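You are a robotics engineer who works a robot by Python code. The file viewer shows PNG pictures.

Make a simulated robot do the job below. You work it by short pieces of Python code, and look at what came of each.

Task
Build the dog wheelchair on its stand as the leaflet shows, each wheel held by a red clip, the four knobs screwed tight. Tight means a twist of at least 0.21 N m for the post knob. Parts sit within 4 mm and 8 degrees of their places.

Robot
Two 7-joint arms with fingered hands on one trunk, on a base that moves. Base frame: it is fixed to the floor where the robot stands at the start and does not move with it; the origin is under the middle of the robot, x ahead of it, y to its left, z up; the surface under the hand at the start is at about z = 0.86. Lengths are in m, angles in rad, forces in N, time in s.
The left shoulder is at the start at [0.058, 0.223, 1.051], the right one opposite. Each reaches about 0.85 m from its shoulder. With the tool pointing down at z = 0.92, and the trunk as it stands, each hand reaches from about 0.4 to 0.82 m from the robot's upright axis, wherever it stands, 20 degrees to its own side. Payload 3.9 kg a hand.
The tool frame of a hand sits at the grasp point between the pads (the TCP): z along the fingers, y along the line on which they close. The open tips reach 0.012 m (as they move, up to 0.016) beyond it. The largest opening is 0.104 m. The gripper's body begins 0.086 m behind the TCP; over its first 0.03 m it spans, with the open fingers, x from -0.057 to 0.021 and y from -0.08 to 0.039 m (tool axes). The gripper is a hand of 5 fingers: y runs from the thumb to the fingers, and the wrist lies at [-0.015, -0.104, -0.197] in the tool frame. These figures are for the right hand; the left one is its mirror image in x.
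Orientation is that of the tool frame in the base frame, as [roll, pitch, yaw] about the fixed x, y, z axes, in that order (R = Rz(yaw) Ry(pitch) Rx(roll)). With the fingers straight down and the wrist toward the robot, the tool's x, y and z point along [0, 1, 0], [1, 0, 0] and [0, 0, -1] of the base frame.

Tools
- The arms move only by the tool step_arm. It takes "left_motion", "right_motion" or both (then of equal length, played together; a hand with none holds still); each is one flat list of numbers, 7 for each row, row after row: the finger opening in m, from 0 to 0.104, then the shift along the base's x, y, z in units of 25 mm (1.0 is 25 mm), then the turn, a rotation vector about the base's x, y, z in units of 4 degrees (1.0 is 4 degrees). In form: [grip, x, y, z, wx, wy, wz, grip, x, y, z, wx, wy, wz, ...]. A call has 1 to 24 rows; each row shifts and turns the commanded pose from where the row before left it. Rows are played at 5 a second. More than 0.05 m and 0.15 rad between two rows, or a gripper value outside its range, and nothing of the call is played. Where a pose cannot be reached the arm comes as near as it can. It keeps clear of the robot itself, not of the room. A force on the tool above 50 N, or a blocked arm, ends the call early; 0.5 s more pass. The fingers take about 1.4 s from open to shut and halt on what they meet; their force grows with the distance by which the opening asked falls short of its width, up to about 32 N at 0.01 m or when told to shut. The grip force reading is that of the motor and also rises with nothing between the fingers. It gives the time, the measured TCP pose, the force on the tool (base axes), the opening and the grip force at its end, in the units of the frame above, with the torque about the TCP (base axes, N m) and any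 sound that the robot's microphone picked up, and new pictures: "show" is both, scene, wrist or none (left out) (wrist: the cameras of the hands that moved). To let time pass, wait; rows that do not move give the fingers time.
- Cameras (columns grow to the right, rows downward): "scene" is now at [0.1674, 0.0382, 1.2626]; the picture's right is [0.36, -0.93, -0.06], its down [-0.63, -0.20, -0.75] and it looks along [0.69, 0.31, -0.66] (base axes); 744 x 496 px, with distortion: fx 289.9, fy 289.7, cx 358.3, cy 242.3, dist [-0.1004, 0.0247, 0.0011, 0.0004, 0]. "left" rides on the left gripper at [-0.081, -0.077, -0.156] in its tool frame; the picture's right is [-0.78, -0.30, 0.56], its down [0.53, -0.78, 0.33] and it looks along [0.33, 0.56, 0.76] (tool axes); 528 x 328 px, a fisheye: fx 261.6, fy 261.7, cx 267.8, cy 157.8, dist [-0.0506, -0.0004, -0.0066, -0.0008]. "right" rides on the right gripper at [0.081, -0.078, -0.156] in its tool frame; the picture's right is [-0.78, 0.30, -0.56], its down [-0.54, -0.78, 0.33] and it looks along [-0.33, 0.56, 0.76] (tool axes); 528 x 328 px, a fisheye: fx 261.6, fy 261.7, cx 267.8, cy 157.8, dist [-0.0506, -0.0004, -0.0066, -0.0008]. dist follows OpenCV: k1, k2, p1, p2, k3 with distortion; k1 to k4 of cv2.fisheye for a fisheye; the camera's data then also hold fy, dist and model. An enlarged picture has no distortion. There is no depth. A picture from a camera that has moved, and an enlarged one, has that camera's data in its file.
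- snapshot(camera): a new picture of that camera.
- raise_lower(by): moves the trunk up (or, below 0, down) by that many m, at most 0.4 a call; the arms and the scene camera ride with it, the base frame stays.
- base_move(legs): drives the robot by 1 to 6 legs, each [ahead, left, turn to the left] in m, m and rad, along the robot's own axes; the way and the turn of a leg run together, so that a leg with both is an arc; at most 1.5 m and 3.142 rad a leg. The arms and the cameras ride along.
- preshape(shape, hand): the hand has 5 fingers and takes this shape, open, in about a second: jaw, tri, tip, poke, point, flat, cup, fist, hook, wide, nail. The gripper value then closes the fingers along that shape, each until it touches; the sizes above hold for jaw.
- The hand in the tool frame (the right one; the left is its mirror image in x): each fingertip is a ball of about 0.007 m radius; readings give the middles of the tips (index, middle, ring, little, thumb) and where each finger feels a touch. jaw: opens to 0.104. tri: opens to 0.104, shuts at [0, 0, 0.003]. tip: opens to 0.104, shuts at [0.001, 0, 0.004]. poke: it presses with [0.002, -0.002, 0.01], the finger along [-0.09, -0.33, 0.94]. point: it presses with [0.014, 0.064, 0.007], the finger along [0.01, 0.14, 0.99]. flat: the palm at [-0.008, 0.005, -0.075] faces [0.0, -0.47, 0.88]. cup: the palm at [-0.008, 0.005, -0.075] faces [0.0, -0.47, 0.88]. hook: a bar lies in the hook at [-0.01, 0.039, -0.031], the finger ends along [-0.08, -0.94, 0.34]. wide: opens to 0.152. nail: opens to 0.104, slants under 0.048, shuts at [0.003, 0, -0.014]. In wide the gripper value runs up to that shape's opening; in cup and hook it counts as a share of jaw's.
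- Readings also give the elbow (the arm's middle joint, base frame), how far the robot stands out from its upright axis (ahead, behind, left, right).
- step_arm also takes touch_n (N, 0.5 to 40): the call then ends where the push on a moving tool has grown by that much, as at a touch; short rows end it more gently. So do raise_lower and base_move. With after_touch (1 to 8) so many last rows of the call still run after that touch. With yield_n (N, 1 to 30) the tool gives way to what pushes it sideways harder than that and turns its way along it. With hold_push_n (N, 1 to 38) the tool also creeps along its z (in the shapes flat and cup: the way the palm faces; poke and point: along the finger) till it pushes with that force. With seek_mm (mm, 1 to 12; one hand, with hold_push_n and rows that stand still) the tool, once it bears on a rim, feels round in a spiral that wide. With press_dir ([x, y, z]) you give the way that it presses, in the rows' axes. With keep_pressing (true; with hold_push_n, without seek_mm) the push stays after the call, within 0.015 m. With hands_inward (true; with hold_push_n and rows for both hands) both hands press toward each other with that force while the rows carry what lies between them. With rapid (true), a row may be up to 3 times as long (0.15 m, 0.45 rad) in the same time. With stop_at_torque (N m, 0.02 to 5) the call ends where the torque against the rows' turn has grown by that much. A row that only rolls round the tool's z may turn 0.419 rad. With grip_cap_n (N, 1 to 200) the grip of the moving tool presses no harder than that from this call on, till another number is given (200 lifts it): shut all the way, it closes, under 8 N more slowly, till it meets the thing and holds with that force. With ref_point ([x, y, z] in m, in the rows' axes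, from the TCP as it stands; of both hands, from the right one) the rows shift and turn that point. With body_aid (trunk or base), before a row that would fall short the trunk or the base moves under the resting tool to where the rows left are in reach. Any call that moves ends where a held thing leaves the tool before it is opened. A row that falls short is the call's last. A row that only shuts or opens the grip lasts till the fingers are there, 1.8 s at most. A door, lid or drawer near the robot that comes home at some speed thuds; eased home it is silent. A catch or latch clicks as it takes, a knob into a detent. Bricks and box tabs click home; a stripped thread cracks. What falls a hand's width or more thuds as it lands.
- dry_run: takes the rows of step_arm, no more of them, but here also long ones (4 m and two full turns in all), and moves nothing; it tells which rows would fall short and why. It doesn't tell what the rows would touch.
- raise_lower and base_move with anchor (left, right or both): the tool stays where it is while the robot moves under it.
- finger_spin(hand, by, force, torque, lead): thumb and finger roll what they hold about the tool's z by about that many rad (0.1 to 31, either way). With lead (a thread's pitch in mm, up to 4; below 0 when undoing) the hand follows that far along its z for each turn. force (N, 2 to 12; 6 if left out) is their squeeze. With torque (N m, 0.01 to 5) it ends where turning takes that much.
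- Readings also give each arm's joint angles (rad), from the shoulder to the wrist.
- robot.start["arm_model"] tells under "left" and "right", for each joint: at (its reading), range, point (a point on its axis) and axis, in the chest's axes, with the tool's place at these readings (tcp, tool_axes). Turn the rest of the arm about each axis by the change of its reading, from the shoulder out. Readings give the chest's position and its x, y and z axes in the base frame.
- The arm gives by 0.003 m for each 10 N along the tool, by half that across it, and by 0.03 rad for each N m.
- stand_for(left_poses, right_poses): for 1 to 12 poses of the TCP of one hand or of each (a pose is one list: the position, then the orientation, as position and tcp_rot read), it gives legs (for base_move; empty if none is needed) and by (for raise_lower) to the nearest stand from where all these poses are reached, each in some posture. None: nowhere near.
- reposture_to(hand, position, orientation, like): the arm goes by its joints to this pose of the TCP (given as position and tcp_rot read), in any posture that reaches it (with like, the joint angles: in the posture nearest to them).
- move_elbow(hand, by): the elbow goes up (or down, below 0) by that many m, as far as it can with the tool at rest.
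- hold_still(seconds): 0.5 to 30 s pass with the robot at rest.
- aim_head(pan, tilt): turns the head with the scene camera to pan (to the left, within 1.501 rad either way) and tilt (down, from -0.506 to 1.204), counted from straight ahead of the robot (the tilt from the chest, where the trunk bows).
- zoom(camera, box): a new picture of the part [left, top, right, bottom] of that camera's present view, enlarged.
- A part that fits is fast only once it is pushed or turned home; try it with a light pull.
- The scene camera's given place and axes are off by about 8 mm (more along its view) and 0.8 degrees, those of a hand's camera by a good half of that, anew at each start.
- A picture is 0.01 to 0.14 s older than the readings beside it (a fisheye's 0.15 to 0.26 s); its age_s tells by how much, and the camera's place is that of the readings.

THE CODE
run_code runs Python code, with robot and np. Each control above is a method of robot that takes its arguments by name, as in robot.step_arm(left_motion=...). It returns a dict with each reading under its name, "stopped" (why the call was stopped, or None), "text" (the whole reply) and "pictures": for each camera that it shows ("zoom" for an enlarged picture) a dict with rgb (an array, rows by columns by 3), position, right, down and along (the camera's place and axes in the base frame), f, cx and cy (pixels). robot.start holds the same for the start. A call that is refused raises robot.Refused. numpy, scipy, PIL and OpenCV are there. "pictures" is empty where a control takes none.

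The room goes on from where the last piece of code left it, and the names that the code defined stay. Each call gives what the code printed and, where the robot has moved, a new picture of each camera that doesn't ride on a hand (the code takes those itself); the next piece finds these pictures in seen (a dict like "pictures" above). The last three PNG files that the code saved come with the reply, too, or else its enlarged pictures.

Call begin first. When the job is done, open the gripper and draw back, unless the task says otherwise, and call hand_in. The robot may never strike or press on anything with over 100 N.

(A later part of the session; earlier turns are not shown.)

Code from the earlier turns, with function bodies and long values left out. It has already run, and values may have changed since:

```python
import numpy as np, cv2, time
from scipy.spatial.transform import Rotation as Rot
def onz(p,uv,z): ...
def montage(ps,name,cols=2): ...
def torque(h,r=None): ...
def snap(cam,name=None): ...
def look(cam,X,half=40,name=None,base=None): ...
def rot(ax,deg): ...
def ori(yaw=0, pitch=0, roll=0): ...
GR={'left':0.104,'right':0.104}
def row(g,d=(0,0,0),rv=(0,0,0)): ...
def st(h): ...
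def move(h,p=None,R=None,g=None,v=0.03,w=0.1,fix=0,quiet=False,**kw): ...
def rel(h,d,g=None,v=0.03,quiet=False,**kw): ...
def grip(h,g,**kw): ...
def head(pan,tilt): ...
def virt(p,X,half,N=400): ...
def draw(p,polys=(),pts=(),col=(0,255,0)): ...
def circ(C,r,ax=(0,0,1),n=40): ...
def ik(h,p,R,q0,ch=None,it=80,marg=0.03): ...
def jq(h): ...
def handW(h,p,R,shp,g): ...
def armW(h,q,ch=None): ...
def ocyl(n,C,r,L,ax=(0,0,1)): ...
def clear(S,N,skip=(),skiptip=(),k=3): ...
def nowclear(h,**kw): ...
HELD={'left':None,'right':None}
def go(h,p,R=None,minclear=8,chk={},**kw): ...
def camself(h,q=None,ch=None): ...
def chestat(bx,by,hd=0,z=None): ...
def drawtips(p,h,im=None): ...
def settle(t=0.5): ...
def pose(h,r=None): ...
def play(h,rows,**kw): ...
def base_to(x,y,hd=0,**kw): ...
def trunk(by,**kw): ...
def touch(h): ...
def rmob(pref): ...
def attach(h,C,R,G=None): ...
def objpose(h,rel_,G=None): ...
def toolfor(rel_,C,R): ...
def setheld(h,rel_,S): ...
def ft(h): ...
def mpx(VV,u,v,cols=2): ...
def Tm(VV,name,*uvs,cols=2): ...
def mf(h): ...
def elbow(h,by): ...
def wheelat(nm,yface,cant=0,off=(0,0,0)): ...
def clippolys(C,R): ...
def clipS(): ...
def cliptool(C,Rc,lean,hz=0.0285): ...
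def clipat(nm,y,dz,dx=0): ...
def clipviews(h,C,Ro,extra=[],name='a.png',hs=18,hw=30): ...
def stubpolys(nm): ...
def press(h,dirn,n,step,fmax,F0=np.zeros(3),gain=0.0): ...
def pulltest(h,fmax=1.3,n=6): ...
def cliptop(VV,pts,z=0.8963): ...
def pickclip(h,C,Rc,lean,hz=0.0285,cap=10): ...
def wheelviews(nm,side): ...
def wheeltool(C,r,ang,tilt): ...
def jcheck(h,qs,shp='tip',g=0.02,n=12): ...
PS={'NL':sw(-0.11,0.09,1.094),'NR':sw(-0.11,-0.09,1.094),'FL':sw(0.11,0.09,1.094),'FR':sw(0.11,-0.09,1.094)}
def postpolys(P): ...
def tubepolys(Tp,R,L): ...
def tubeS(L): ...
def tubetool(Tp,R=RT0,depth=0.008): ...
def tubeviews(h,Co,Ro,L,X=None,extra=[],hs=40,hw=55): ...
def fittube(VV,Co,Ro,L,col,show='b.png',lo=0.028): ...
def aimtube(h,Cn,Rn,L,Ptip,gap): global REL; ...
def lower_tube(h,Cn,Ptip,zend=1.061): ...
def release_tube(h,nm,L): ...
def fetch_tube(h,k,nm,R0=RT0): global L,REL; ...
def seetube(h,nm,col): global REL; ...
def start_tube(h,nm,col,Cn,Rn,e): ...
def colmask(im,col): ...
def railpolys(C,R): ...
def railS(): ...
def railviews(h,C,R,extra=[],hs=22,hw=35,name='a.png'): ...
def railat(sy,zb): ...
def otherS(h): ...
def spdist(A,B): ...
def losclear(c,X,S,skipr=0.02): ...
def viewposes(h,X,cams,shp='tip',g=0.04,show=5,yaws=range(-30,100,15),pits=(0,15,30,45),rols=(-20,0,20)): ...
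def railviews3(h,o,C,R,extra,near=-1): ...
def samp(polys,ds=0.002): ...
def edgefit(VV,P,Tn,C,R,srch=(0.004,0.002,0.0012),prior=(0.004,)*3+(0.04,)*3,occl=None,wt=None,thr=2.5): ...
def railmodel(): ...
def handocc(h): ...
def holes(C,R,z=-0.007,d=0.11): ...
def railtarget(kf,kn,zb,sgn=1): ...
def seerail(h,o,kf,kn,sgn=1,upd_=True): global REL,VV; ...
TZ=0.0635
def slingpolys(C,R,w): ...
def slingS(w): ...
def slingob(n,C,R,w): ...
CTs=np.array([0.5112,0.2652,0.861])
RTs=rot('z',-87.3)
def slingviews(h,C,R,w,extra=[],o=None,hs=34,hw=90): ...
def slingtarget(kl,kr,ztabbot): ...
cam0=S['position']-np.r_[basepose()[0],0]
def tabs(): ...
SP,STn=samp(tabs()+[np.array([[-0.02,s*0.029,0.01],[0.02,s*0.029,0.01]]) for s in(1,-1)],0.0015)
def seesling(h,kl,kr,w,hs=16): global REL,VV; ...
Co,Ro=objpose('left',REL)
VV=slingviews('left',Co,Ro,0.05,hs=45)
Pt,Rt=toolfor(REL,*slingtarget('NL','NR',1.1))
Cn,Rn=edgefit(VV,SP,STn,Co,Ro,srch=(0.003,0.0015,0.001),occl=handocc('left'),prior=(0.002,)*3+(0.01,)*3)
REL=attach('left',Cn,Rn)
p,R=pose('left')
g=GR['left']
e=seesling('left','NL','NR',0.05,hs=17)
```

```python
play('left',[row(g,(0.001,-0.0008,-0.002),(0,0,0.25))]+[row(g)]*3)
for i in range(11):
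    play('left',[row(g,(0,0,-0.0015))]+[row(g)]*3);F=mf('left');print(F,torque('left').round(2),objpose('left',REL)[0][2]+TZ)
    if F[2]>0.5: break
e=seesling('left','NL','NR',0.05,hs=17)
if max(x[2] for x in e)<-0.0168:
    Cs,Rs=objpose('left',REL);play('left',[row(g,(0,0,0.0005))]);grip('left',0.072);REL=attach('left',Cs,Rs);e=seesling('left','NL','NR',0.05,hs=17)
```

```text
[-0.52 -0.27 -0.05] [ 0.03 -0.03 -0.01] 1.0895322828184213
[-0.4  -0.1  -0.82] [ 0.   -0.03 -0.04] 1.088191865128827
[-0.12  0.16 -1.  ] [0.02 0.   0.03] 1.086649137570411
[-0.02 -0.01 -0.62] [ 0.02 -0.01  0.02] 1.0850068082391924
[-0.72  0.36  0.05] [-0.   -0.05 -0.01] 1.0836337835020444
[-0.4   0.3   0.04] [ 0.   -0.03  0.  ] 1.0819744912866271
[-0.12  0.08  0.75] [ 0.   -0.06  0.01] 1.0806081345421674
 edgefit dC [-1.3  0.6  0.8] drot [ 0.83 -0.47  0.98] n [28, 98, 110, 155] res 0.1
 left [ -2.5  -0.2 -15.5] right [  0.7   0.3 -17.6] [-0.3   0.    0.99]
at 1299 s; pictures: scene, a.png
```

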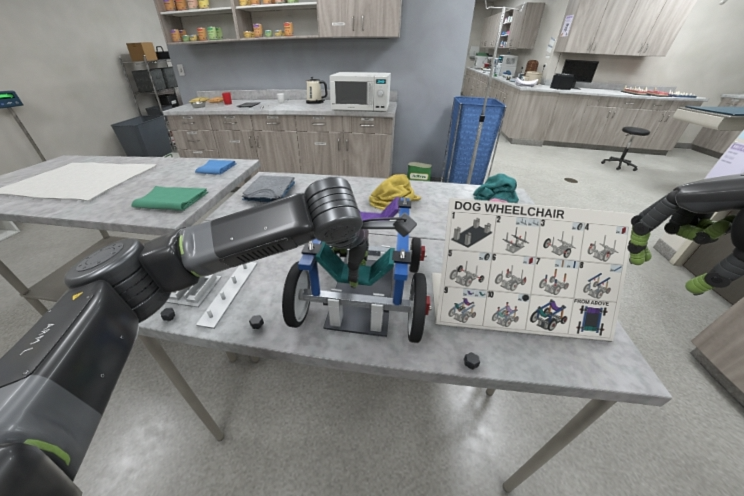

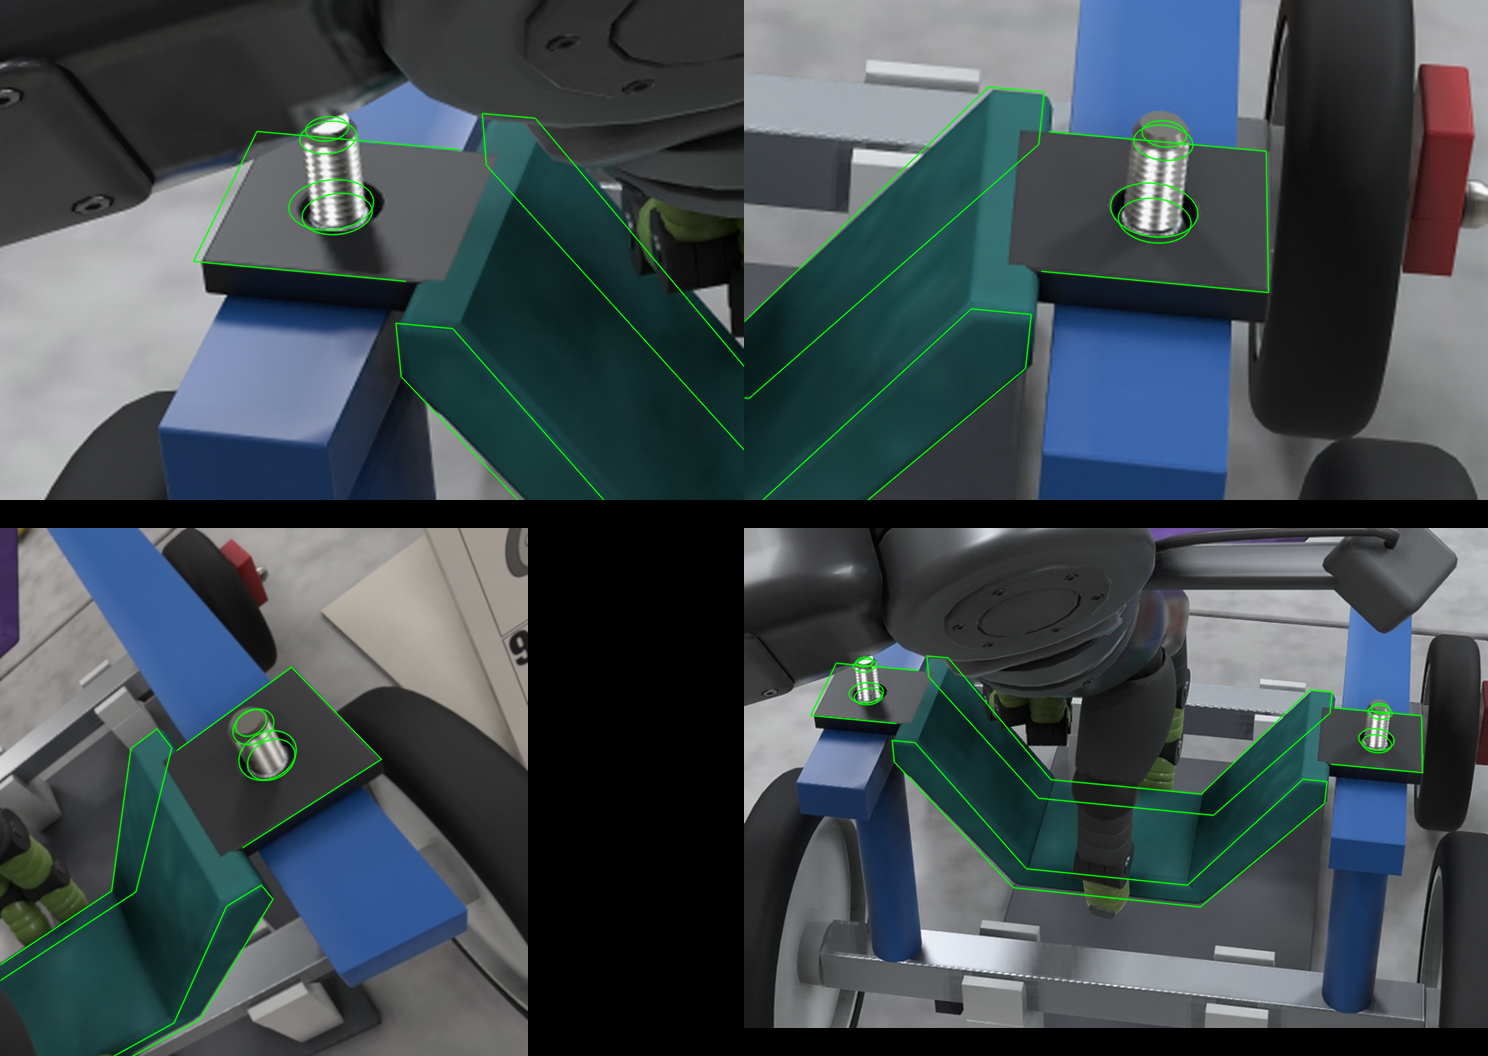

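```python
grip('left',0.072);HELD['left']=None
Cs,Rs=slingtarget('NL','NR',1.0763);slingob('teal',Cs,Rs,0.05)
rel('left',(0,0,0.07),v=0.012,quiet=True);p,R=pose('left');go('left',[p[0],p[1],1.17],R,quiet=True)
go('left',[0.4,0.3,1.22],ori(-20),quiet=True)
settle();S=snap('scene')
Z=[look('scene',PS[k]-[0,0,0.015],14,base=S) for k in('FL','FR','NL','NR')]
Cp_,Rp_=slingtarget('FL','FR',1.0763)
montage([draw(z,slingpolys(Cs,Rs,0.05)[2:]+slingpolys(Cp_,Rp_,0.065)[2:]) for z in Z],'a.png')
```

```text
left p [0.4075 0.0258 1.0274] yaw,pitch,roll 1.3 -0.8 -0.3 F [-0.4  0.1 -0.1] T [ 0.04 -0.   -0.02] gap 0.0757 gf 0.1
at 1307 s; pictures: scene, a.png
```

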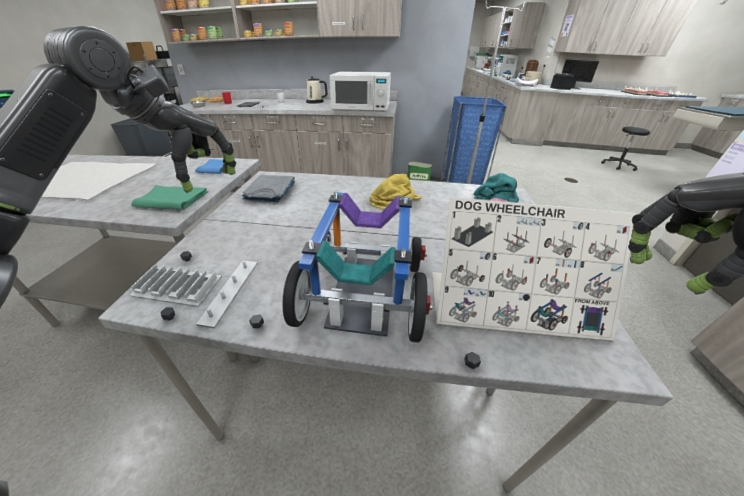

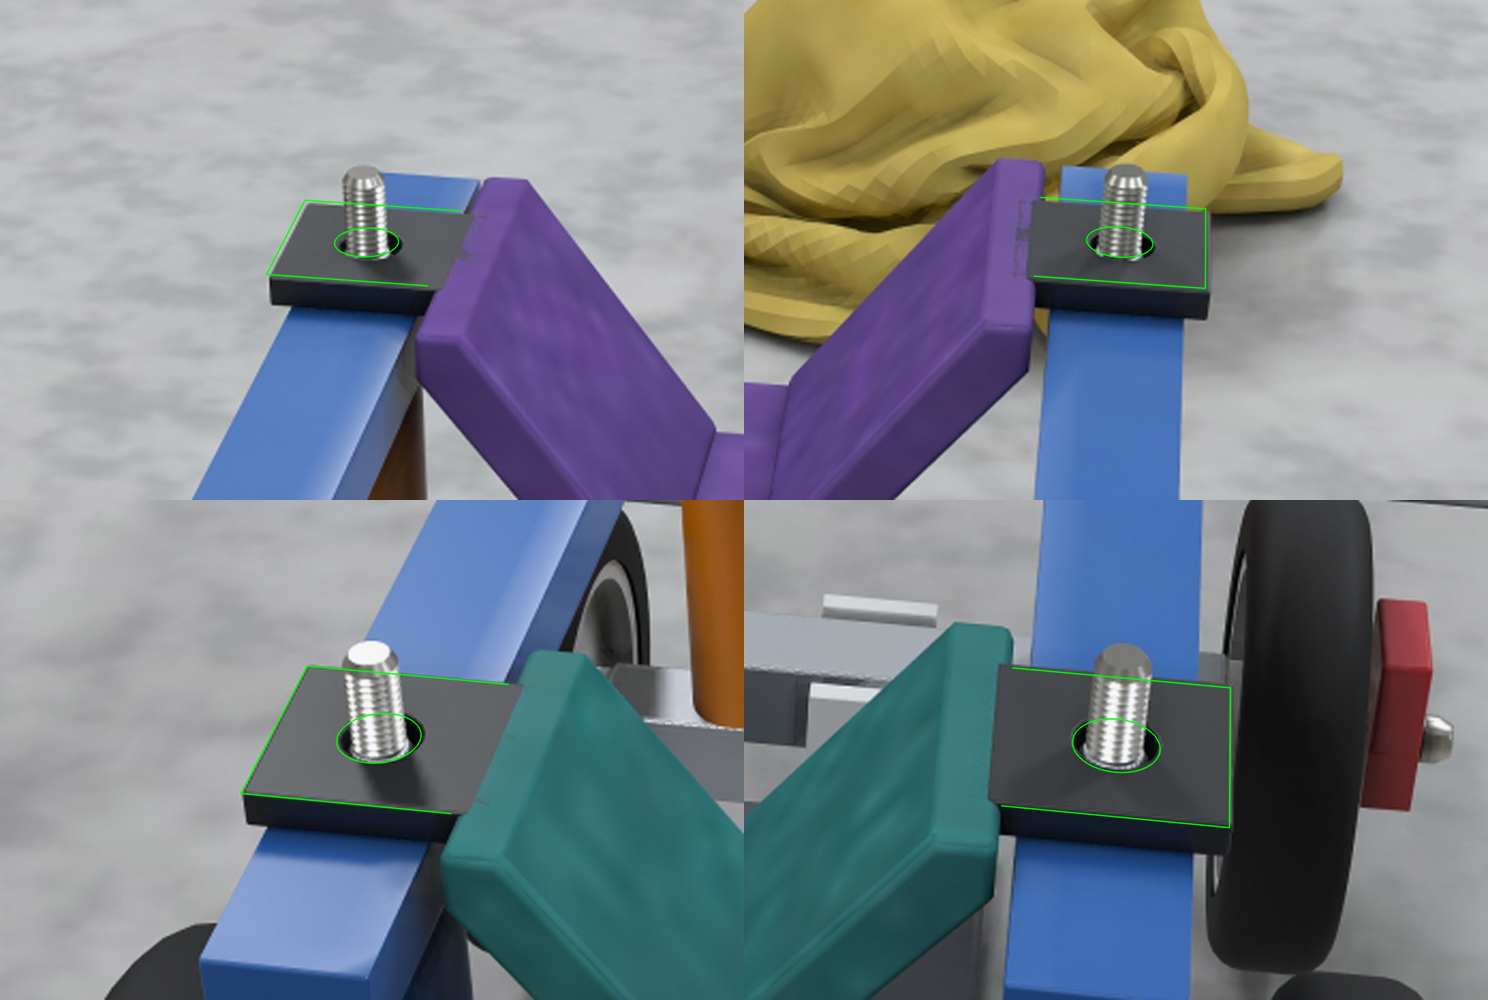

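```python
trunk(0.06)
base_to(-0.07,0.12,0)
head(0.3,0.8)
grip('left',0.055)
go('left',[0.37,0.33,1.1],ori(-10),quiet=True)
go('left',[0.375,0.31,0.96],ori(-10),quiet=True)
settle();S=snap('scene');B=snap('left')
KC=np.array([0.36,0.27,0.875])
VV=[look('scene',KC,14,base=S),look('left',KC,36,base=B),look('scene',np.array([0.337,0.491,0.875]),14,base=S),look('scene',np.array([0.555,0.598,0.875]),14,base=S)]
montage(VV,'a.png');print(jq('left'),nowclear('left'))
```

```text
trunk [-0.1541 -0.0713  1.2624] [-0.375, 0.016] None
base [-0.0691  0.1184] 0.9 None
left p [0.458  0.4925 1.2801] yaw,pitch,roll -19.8 0.5 -0.3 F [-0.5 -0.4 -0.5] T [-0.01  0.    0.  ] gap 0.0559 gf 0.0
[ 0.672  0.824 -0.834  2.089  0.618 -1.361  0.771] ([(69, 'knobC', 'tipT'), (70, 'pegB1', 'tipT'), (73, 'pegB2', 'tipF')], [(204, 'wNL', 'fore'), (205, 'railLon', 'fore'), (211, 'tealT1', 'fore')])
at 1318 s; pictures: scene, a.png
```

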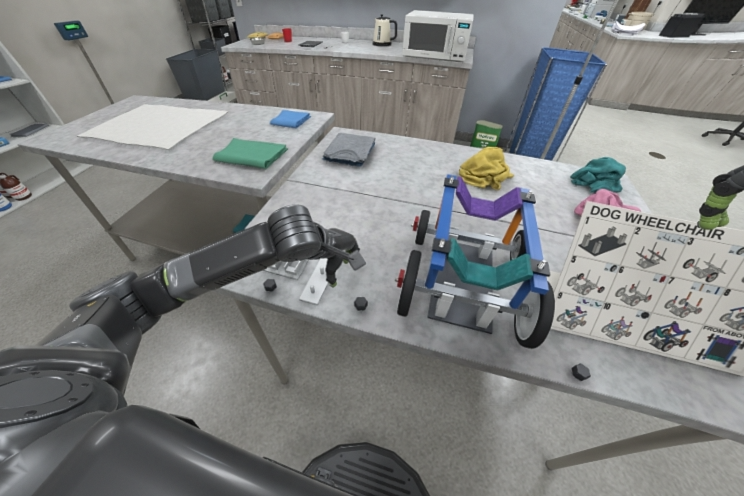

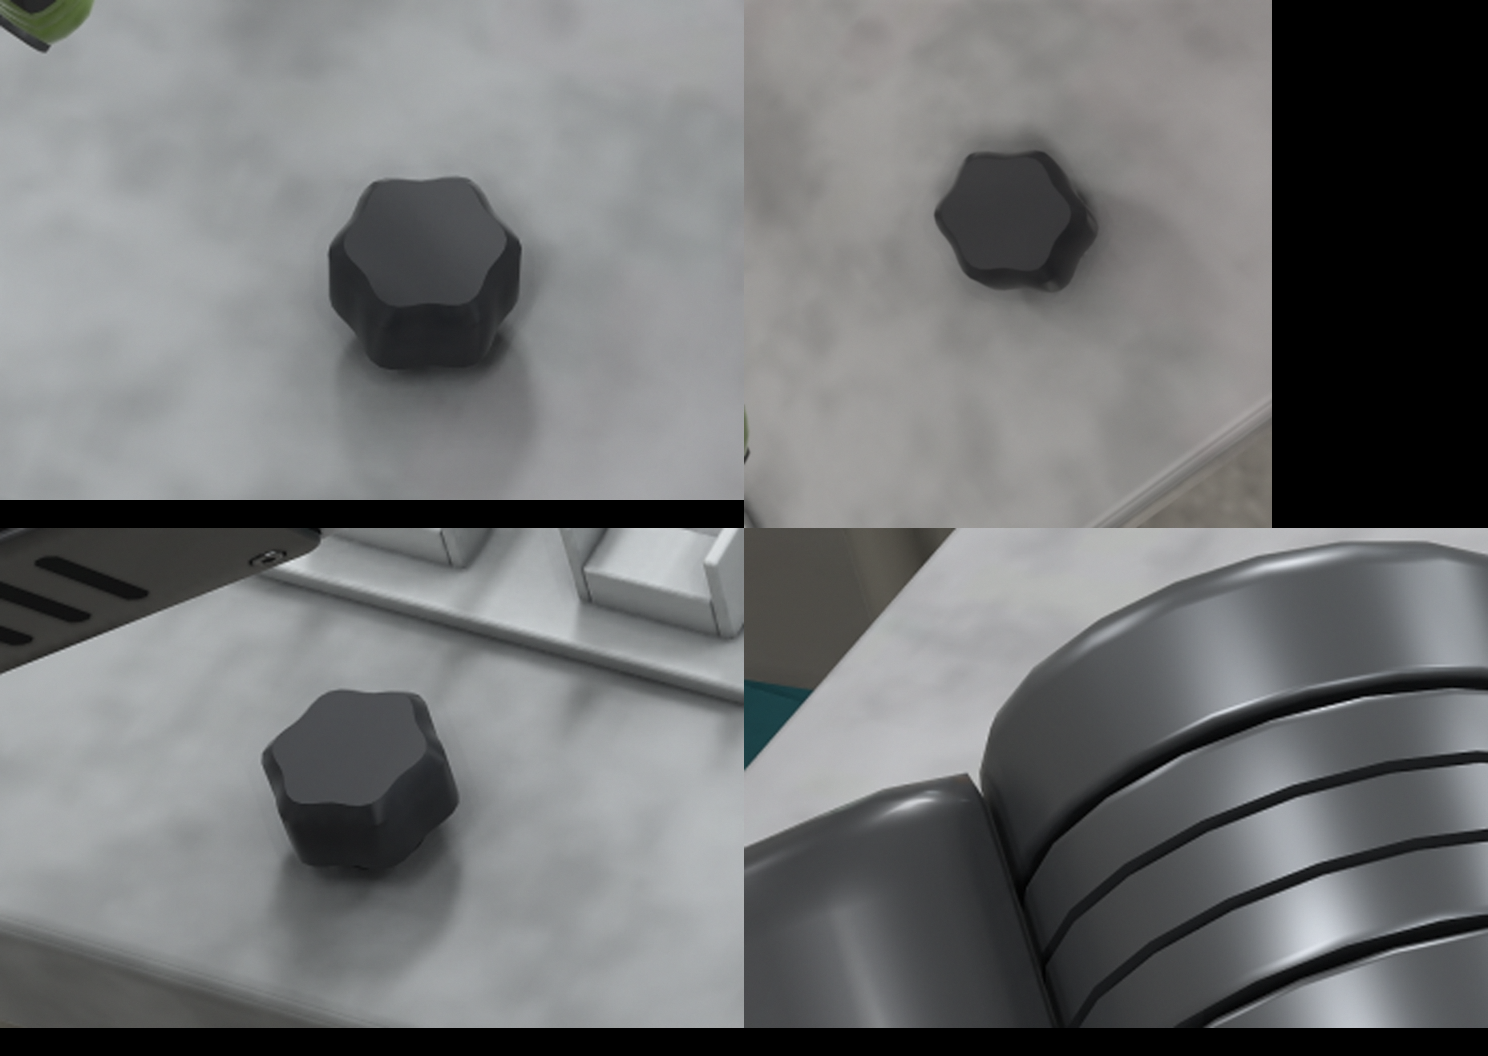

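```python
K0=Tm(VV,'top',(424.5,241),(1007,212))
def lobes(pts,z):
    X=np.array([onz(*mpx(VV,u,v),z) for u,v in pts]);c=X.mean(0);d=X-c;a=np.arctan2(d[:,1],d[:,0])
    ang=np.degrees(np.angle(np.exp(6j*a).mean())/6);print(c,np.linalg.norm(d,axis=1).round(4),ang);return c,ang
c1,a1=lobes([(380,182),(463,178),(506,236),(466,302),(384,305),(344,245)],K0[2])
c2,a2=lobes([(973,156),(1038,155),(1070,211),(1040,267),(977,268),(944,213)],K0[2])
cA,aA=lobes([(336,692),(410,696),(426,748),(368,804),(292,800),(275,748)],K0[2])
def hexo(r0,amp,z,n=61):
    t=np.linspace(0,2*np.pi,n);r=r0+amp*np.cos(6*t);return np.c_[r*np.cos(t),r*np.sin(t),np.full(n,z)]
def knobloc(): return [hexo(0.0133,0.001,0),hexo(0.0157,0.0012,-0.0028),hexo(0.0157,0.0012,-0.0155),circ((0,0,-0.026),0.009)]
def knobpolys(C,R): return [C+l@R.T for l in knobloc()]
KC=K0.copy();RK=rot('z',(a1+a2)/2)
montage([draw(v,knobpolys(KC,RK)) for v in VV[:2]]+[draw(VV[2],knobpolys(cA,rot('z',aA)))],'a.png')
```

```text
top [0.3558 0.2585 0.8903] err [0.3 0.3]
[0.3557 0.2589 0.8903] [0.0139 0.0142 0.0139 0.0138 0.0142 0.0135] -9.117147583492972
[0.3563 0.2583 0.8903] [0.0143 0.0141 0.013  0.0136 0.014  0.0134] -8.283606382421992
[0.3327 0.4897 0.8903] [0.0134 0.014  0.0133 0.0134 0.0139 0.0135] -15.042228894085758
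at 1318 s; pictures: a.png
```

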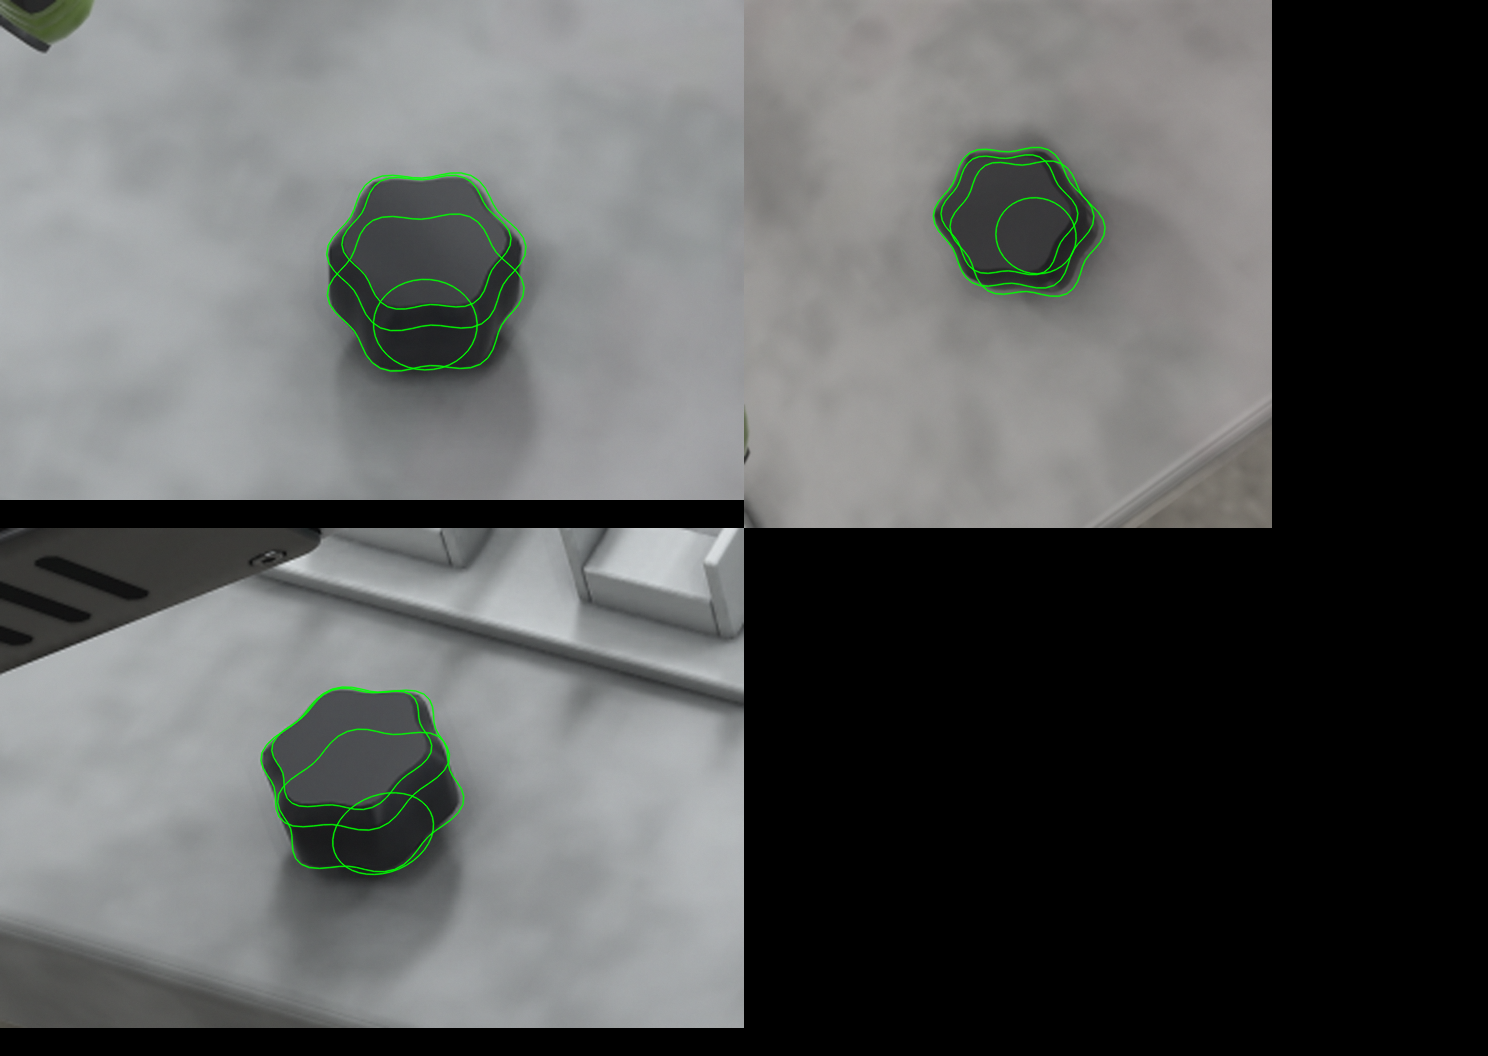

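```python
KH=0.027
def knobloc(): return [hexo(0.0129,0.0009,0),hexo(0.0153,0.001,-0.0028),hexo(0.0153,0.001,-0.0155),circ((0,0,-KH),0.009)]
def knobS(): return np.array([[0,0,-0.012,0.012],[0,0,-0.019,0.008]])
KZ=0.888
KC,aK=lobes([(380,182),(463,178),(506,236),(466,302),(384,305),(344,245)],KZ);KC2,_=lobes([(973,156),(1038,155),(1070,211),(1040,267),(977,268),(944,213)],KZ);KC=(KC+KC2)/2
KA,aA=lobes([(336,692),(410,696),(426,748),(368,804),(292,800),(275,748)],KZ)
ocyl('knobC',KC-[0,0,KH/2],0.0165,KH);ocyl('knobA',KA-[0,0,KH/2],0.0165,KH)
RK=rot('z',-8.7);Rg=ori(-8.7-30);Pg=KC-[0,0,0.006]
elbow('left',0.1)
grip('left',0.05)
go('left',Pg+[0,0,0.05],Rg,quiet=True)
go('left',Pg,Rg,v=0.008,minclear=4)
def knobviews(h,C,R,extra=[],hs=14,hw=42,tips=True,name='a.png'):
    settle();S=snap('scene');B=snap(h);X=C-R[:,2]*0.015
    VV=[look('scene',X,hs,base=S),look(h,X,hw,base=B)]
    ov=[draw(v,knobpolys(C,R)+extra) for v in VV]
    if tips: ov=[drawtips(dict(v,rgb=o),h) for v,o in zip(VV,ov)]
    montage(VV+ov,name);return VV
VV=knobviews('left',KC,RK,hs=18,hw=50)
```

```text
[0.3572 0.2593 0.888 ] [0.0139 0.0143 0.014  0.0138 0.0142 0.0136] -9.11714758349297
[0.357  0.2585 0.888 ] [0.0144 0.0143 0.0131 0.0137 0.0141 0.0136] -8.283606382421967
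[0.3341 0.4911 0.888 ] [0.0135 0.014  0.0133 0.0134 0.0139 0.0136] -15.042228894085783
elbow [0.1186 0.6032 1.1872] [ 1.164  0.965 -1.449  2.093  0.702 -1.148  1.082] None
left p [0.3743 0.3098 0.9584] yaw,pitch,roll -9.6 -0.0 0.1 F [-0.2  0.6 -0.8] T [0.02 0.01 0.  ] gap 0.0498 gf 0.0
left p [0.3571 0.2591 0.8823] yaw,pitch,roll -38.6 -0.1 0.0 F [-0.6  0.1 -0.5] T [-0.04  0.01 -0.01] gap 0.0496 gf 0.2
at 1325 s; pictures: scene, a.png
```

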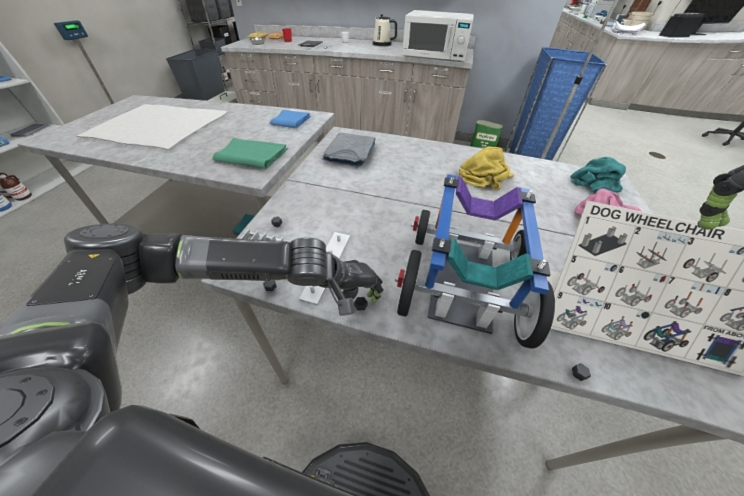

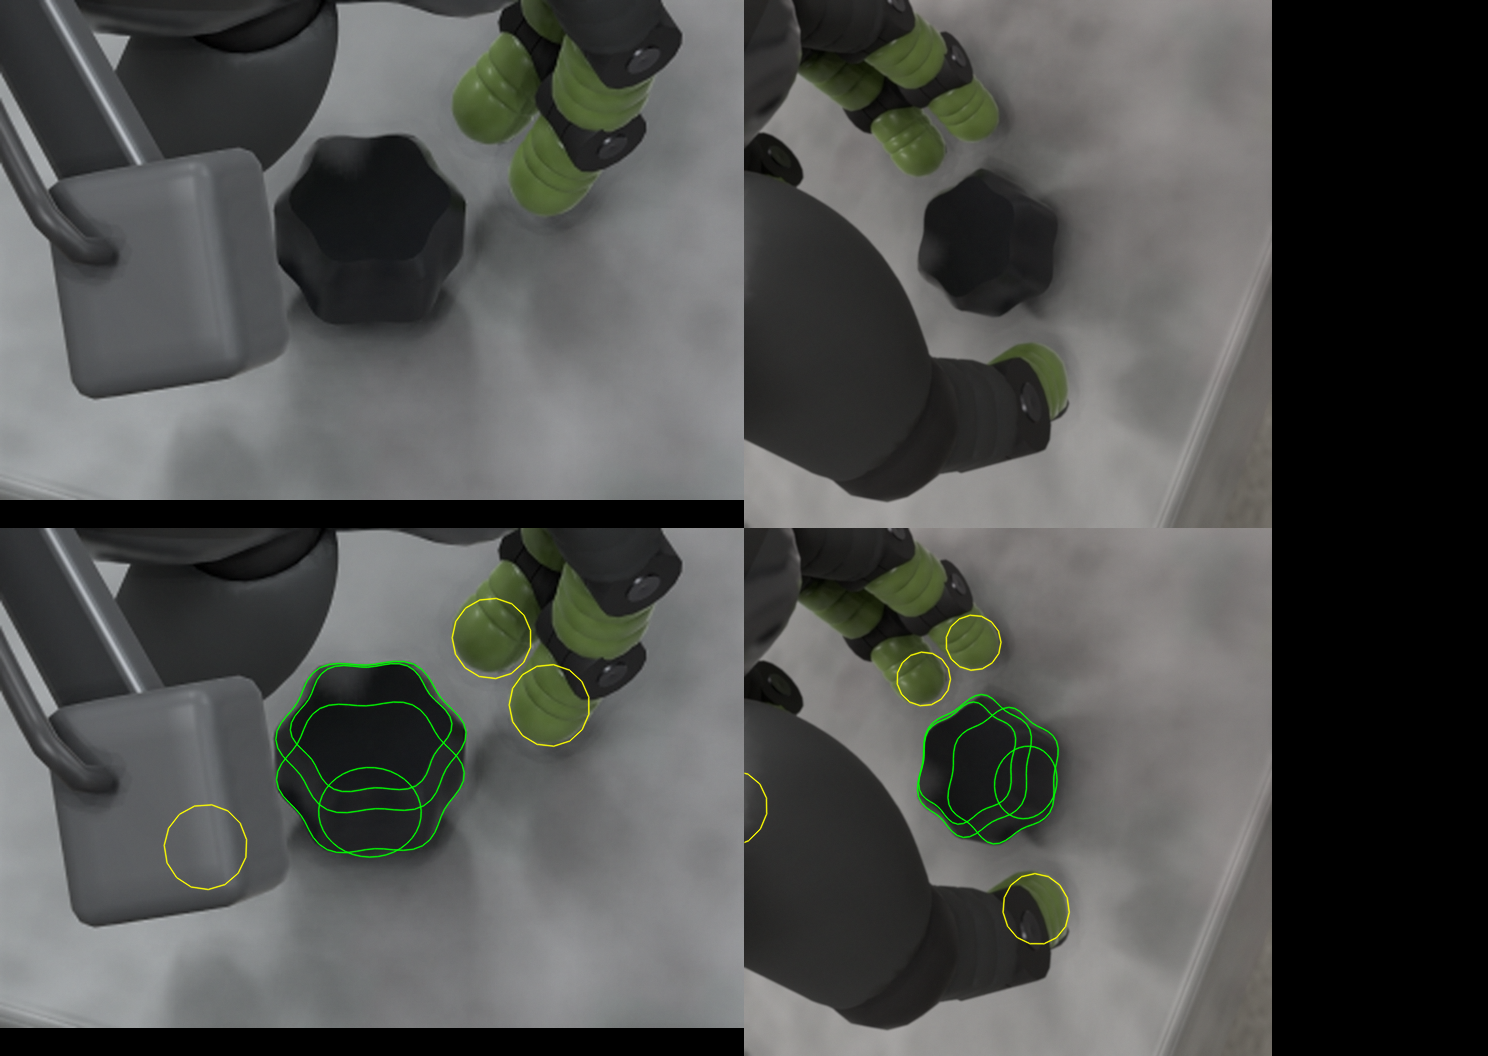

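```python
grip('left',0.035,grip_cap_n=10);grip('left',0.005,grip_cap_n=10);ft('left');touch('left')
REL=attach('left',KC,RK);setheld('left',REL,knobS());rmob('knobC')
rel('left',(0,0,0.03),v=0.008);ft('left')
p,R=pose('left');go('left',[p[0]+0.02,p[1],1.17],R,quiet=True)
def knobtarget(h,k,zbot,yaw):
    # knob upright over post k with tool yaw about `yaw`
    Rk=ori(yaw)@REL[1];a=Rot.from_matrix(Rk).as_euler('xyz')[2]
    return np.r_[PS[k][:2],zbot+KH],rot('z',np.degrees(a))
go('left',*toolfor(REL,*knobtarget('left','NL',1.15,25)),quiet=True)
head(0.05,0.75)
go('left',*toolfor(REL,*knobtarget('left','NL',1.112,25)),v=0.01,minclear=4)
print(jq('left'),nowclear('left'))
Co,Ro=objpose('left',REL);VV=knobviews('left',Co,Ro,postpolys(PS['NL']),hs=22,hw=50,tips=False);ft('left');print(mf('left'))
```

```text
left p [0.3571 0.2591 0.8823] yaw,pitch,roll -38.6 -0.1 0.0 F [ 0.6  0.  -0.5] T [-0.02  0.01  0.01] gap 0.0355 gf 0.1
left p [0.3571 0.2591 0.8823] yaw,pitch,roll -38.6 -0.1 0.0 F [0.2 0.5 0.4] T [-0.02 -0.01  0.02] gap 0.0264 gf 6.8
t 1327.5 I [-8.6 18.8  3.9] M [ 9.4 20.   4.4] T [ -0.8 -21.    2.9] gf 6.8 F [0.2 0.5 0.4]
left touch ['left_touch: [[-0.007, 0.014, 0.0039], [0.0067, 0.0147, 0.0033], -, -, [0.0013, -0.0155, 0.0036]]'] tips [[-0.0086, 0.0188, 0.0039], [0.0094, 0.02, 0.0044], [-0.0008, -0.021, 0.0029]]
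left p [0.3572 0.2592 0.9125] yaw,pitch,roll -38.6 -0.1 0.1 F [ 0.9  0.1 -0.1] T [ 0.02  0.   -0.01] gap 0.0264 gf 7.0
t 1328.7 I [-8.6 18.8  3.9] M [ 9.4 20.   4.4] T [ -0.8 -21.    2.9] gf 7.0 F [ 0.9  0.1 -0.1]
left p [0.4039 0.1174 1.1332] yaw,pitch,roll 25.0 -0.1 0.5 F [ 0.3 -0.7  0.3] T [ 0.02  0.01 -0.03] gap 0.026 gf 7.1
[ 1.813  0.18  -1.625  1.684  1.196 -1.749  1.868] ([(31, 'A1postL', 'tipT'), (42, 'tealT1', 'tipF'), (43, 'tealS1', 'tipT')], [(218, 'A1postL', 'fore'), (222, 'tealS1', 'fore'), (225, 'railLon', 'fore')])
t 1337.0 I [-8.6 18.8  3.9] M [ 9.4 20.   4.4] T [  0.2 -21.6   2.9] gf 7.3 F [ 0.4 -0.6  0.3]
[-0.11  0.   -0.38]
at 1337 s; pictures: scene, a.png
```

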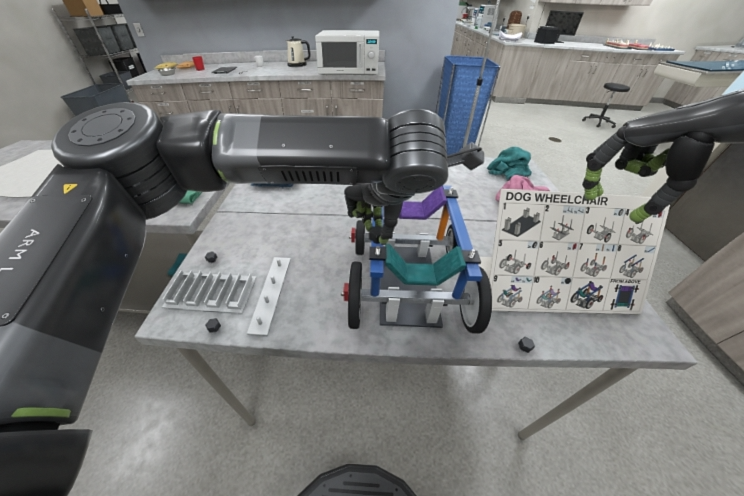

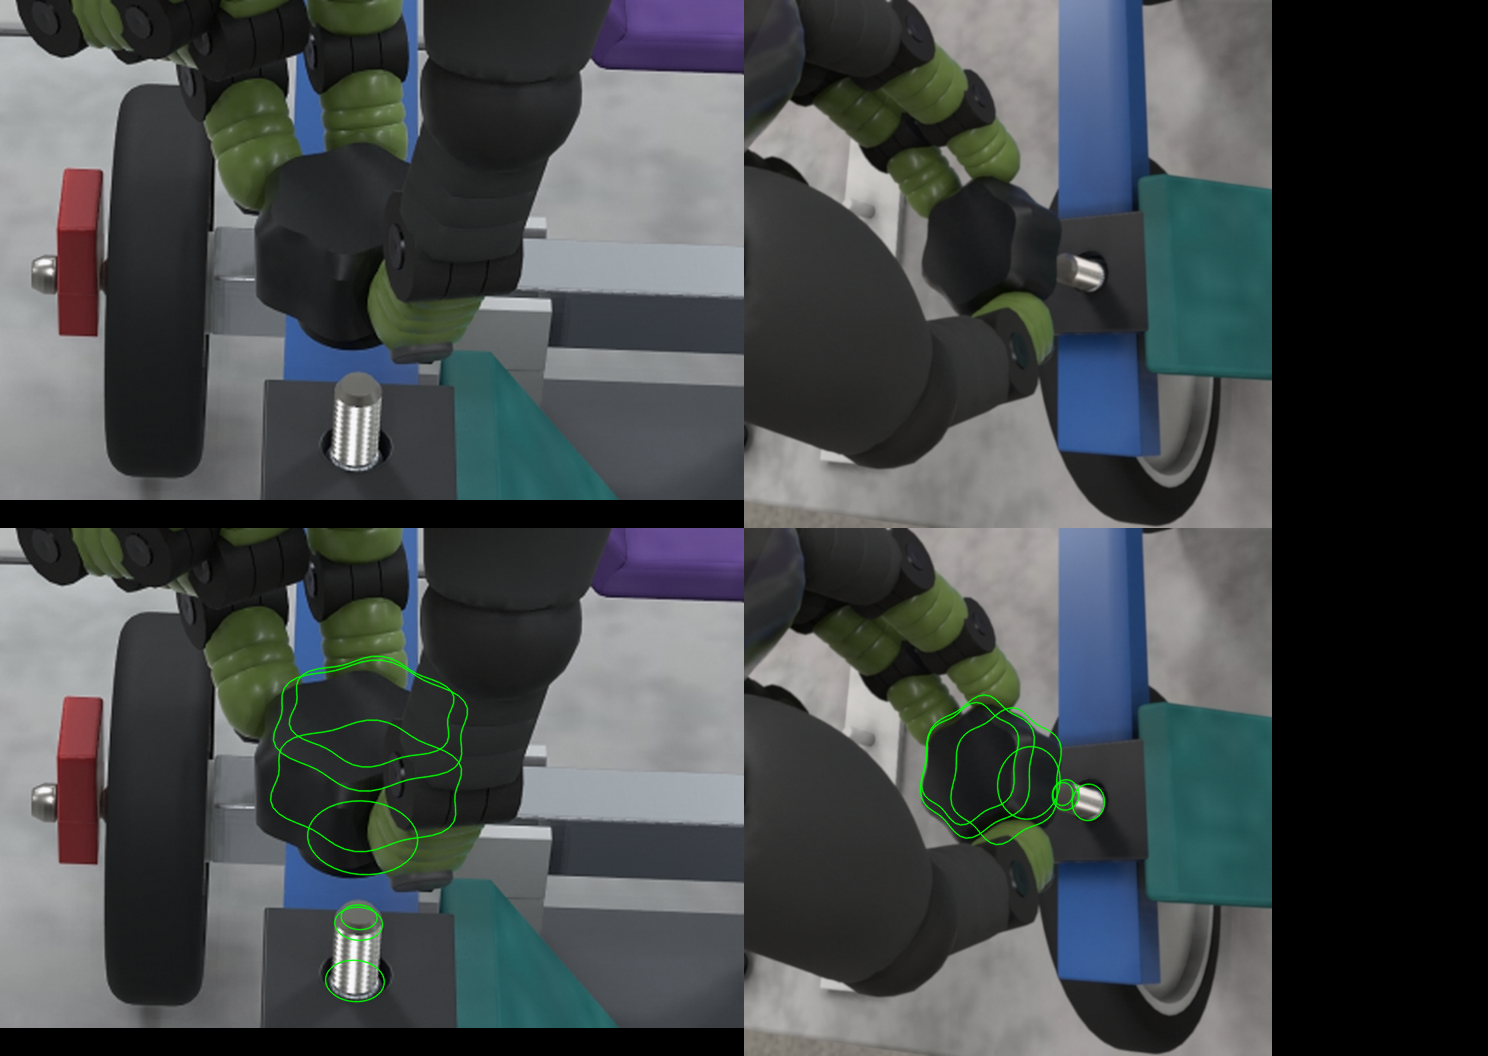

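```python
st('right')
o=viewposes('right',PS['NL']+[0,0,0.02],[(0.36,-0.14,1.2),(0.40,-0.14,1.22),(0.33,-0.12,1.17),(0.33,-0.16,1.2)],shp='tri',yaws=range(15,110,15),pits=(30,45,60),rols=(-20,0,20),show=8)
```

```text
right p [ 0.3159 -0.1777  1.2793] yaw,pitch,roll 31.3 0.2 -0.2 F [0.8 0.4 0.4] T [ 0.03 -0.03  0.01] gap 0.038 gf 0.1
78 [ 0.487 -0.05   1.19 ] (60, 60, 0) 84 101 164 38 [ 0.62  0.56 -0.11  1.6   1.91 -0.95 -0.94] 0.76
75 [ 0.495 -0.064  1.176] (60, 45, -20) 76 93 189 35 [ 0.72  0.7  -0.26  1.66  1.72 -0.97 -1.03] 0.78
73 [0.515 0.009 1.182] (75, 60, 20) 79 109 91 33 [ 0.85  0.38 -0.21  1.21  1.97 -1.18 -0.8 ] 0.77
65 [0.483 0.007 1.19 ] (75, 60, 0) 88 81 123 25 [ 0.77  0.43 -0.19  1.4   1.99 -1.17 -1.04] 0.83
64.543458166683 [ 0.453 -0.013  1.19 ] (75, 60, 0) 72 65 144 26 [ 0.68  0.5  -0.14  1.53  2.02 -1.17 -1.  ] 0.87
62.541104259953016 [ 0.486 -0.009  1.188] (60, 60, -20) 81 63 134 36 [ 0.64  0.55 -0.22  1.67  1.88 -0.87 -1.23] 0.79
61 [ 0.465 -0.025  1.176] (75, 45, -20) 73 62 171 21 [ 0.77  0.61 -0.26  1.59  1.87 -1.18 -1.17] 0.9
60 [ 0.495 -0.005  1.176] (75, 45, -20) 79 72 151 20 [ 0.86  0.54 -0.32  1.47  1.83 -1.18 -1.21] 0.86
at 1337 s; pictures: none, as the robot has not moved
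```

```python
go('right',[0.44,-0.14,1.24],ori(45,30,0),quiet=True)
go('right',[0.487,-0.05,1.19],ori(60,60,0))
print(jq('right'),camself('right'),nowclear('right'),spdist(otherS('left'),otherS('right')))
def gam(v,g=0.55): return dict(v,rgb=(255*(v['rgb']/255.)**g).astype(np.uint8))
def knobviews3(h,o,C,R,hs=16,hw=42,ho=30):
    settle();X=C-R[:,2]*0.017
    VV=[look('scene',X,hs),look(h,X,hw)]+([look(o,X,ho)] if o else [])
    VV[0]['rgb']=VV[0]['rgb'];return [gam(v) for v in VV]
def kshow(VV,C,R,extra=[],name='a.png'):
    W=[]
    for v in VV:
        q=virt(v,C-R[:,2]*0.017,0.035,N=500);W.append(q)
    montage(W+[draw(q,knobpolys(C,R)+extra) for q in W],name,cols=len(W));return W
Co,Ro=objpose('left',REL);VV=knobviews3('left','right',Co,Ro);WW=kshow(VV,Co,Ro,postpolys(PS['NL']))
```

```text
right p [ 0.4868 -0.0497  1.1899] yaw,pitch,roll 59.8 59.9 -0.1 F [-0.3 -0.   0.5] T [0.01 0.01 0.02] gap 0.038 gf 0.1
[ 0.609  0.534 -0.066  1.607  1.868 -0.984 -0.923] 37 ([(85, 'A1postR', 'thumb'), (85, 'railRon', 'thumb'), (90, 'tealT-1', 'thumb')], [(165, 'railRon', 'fore'), (165, 'tealT-1', 'fore'), (165, 'wNR', 'fore')]) 0.10019181131147634
at 1342 s; pictures: scene, a.png
```

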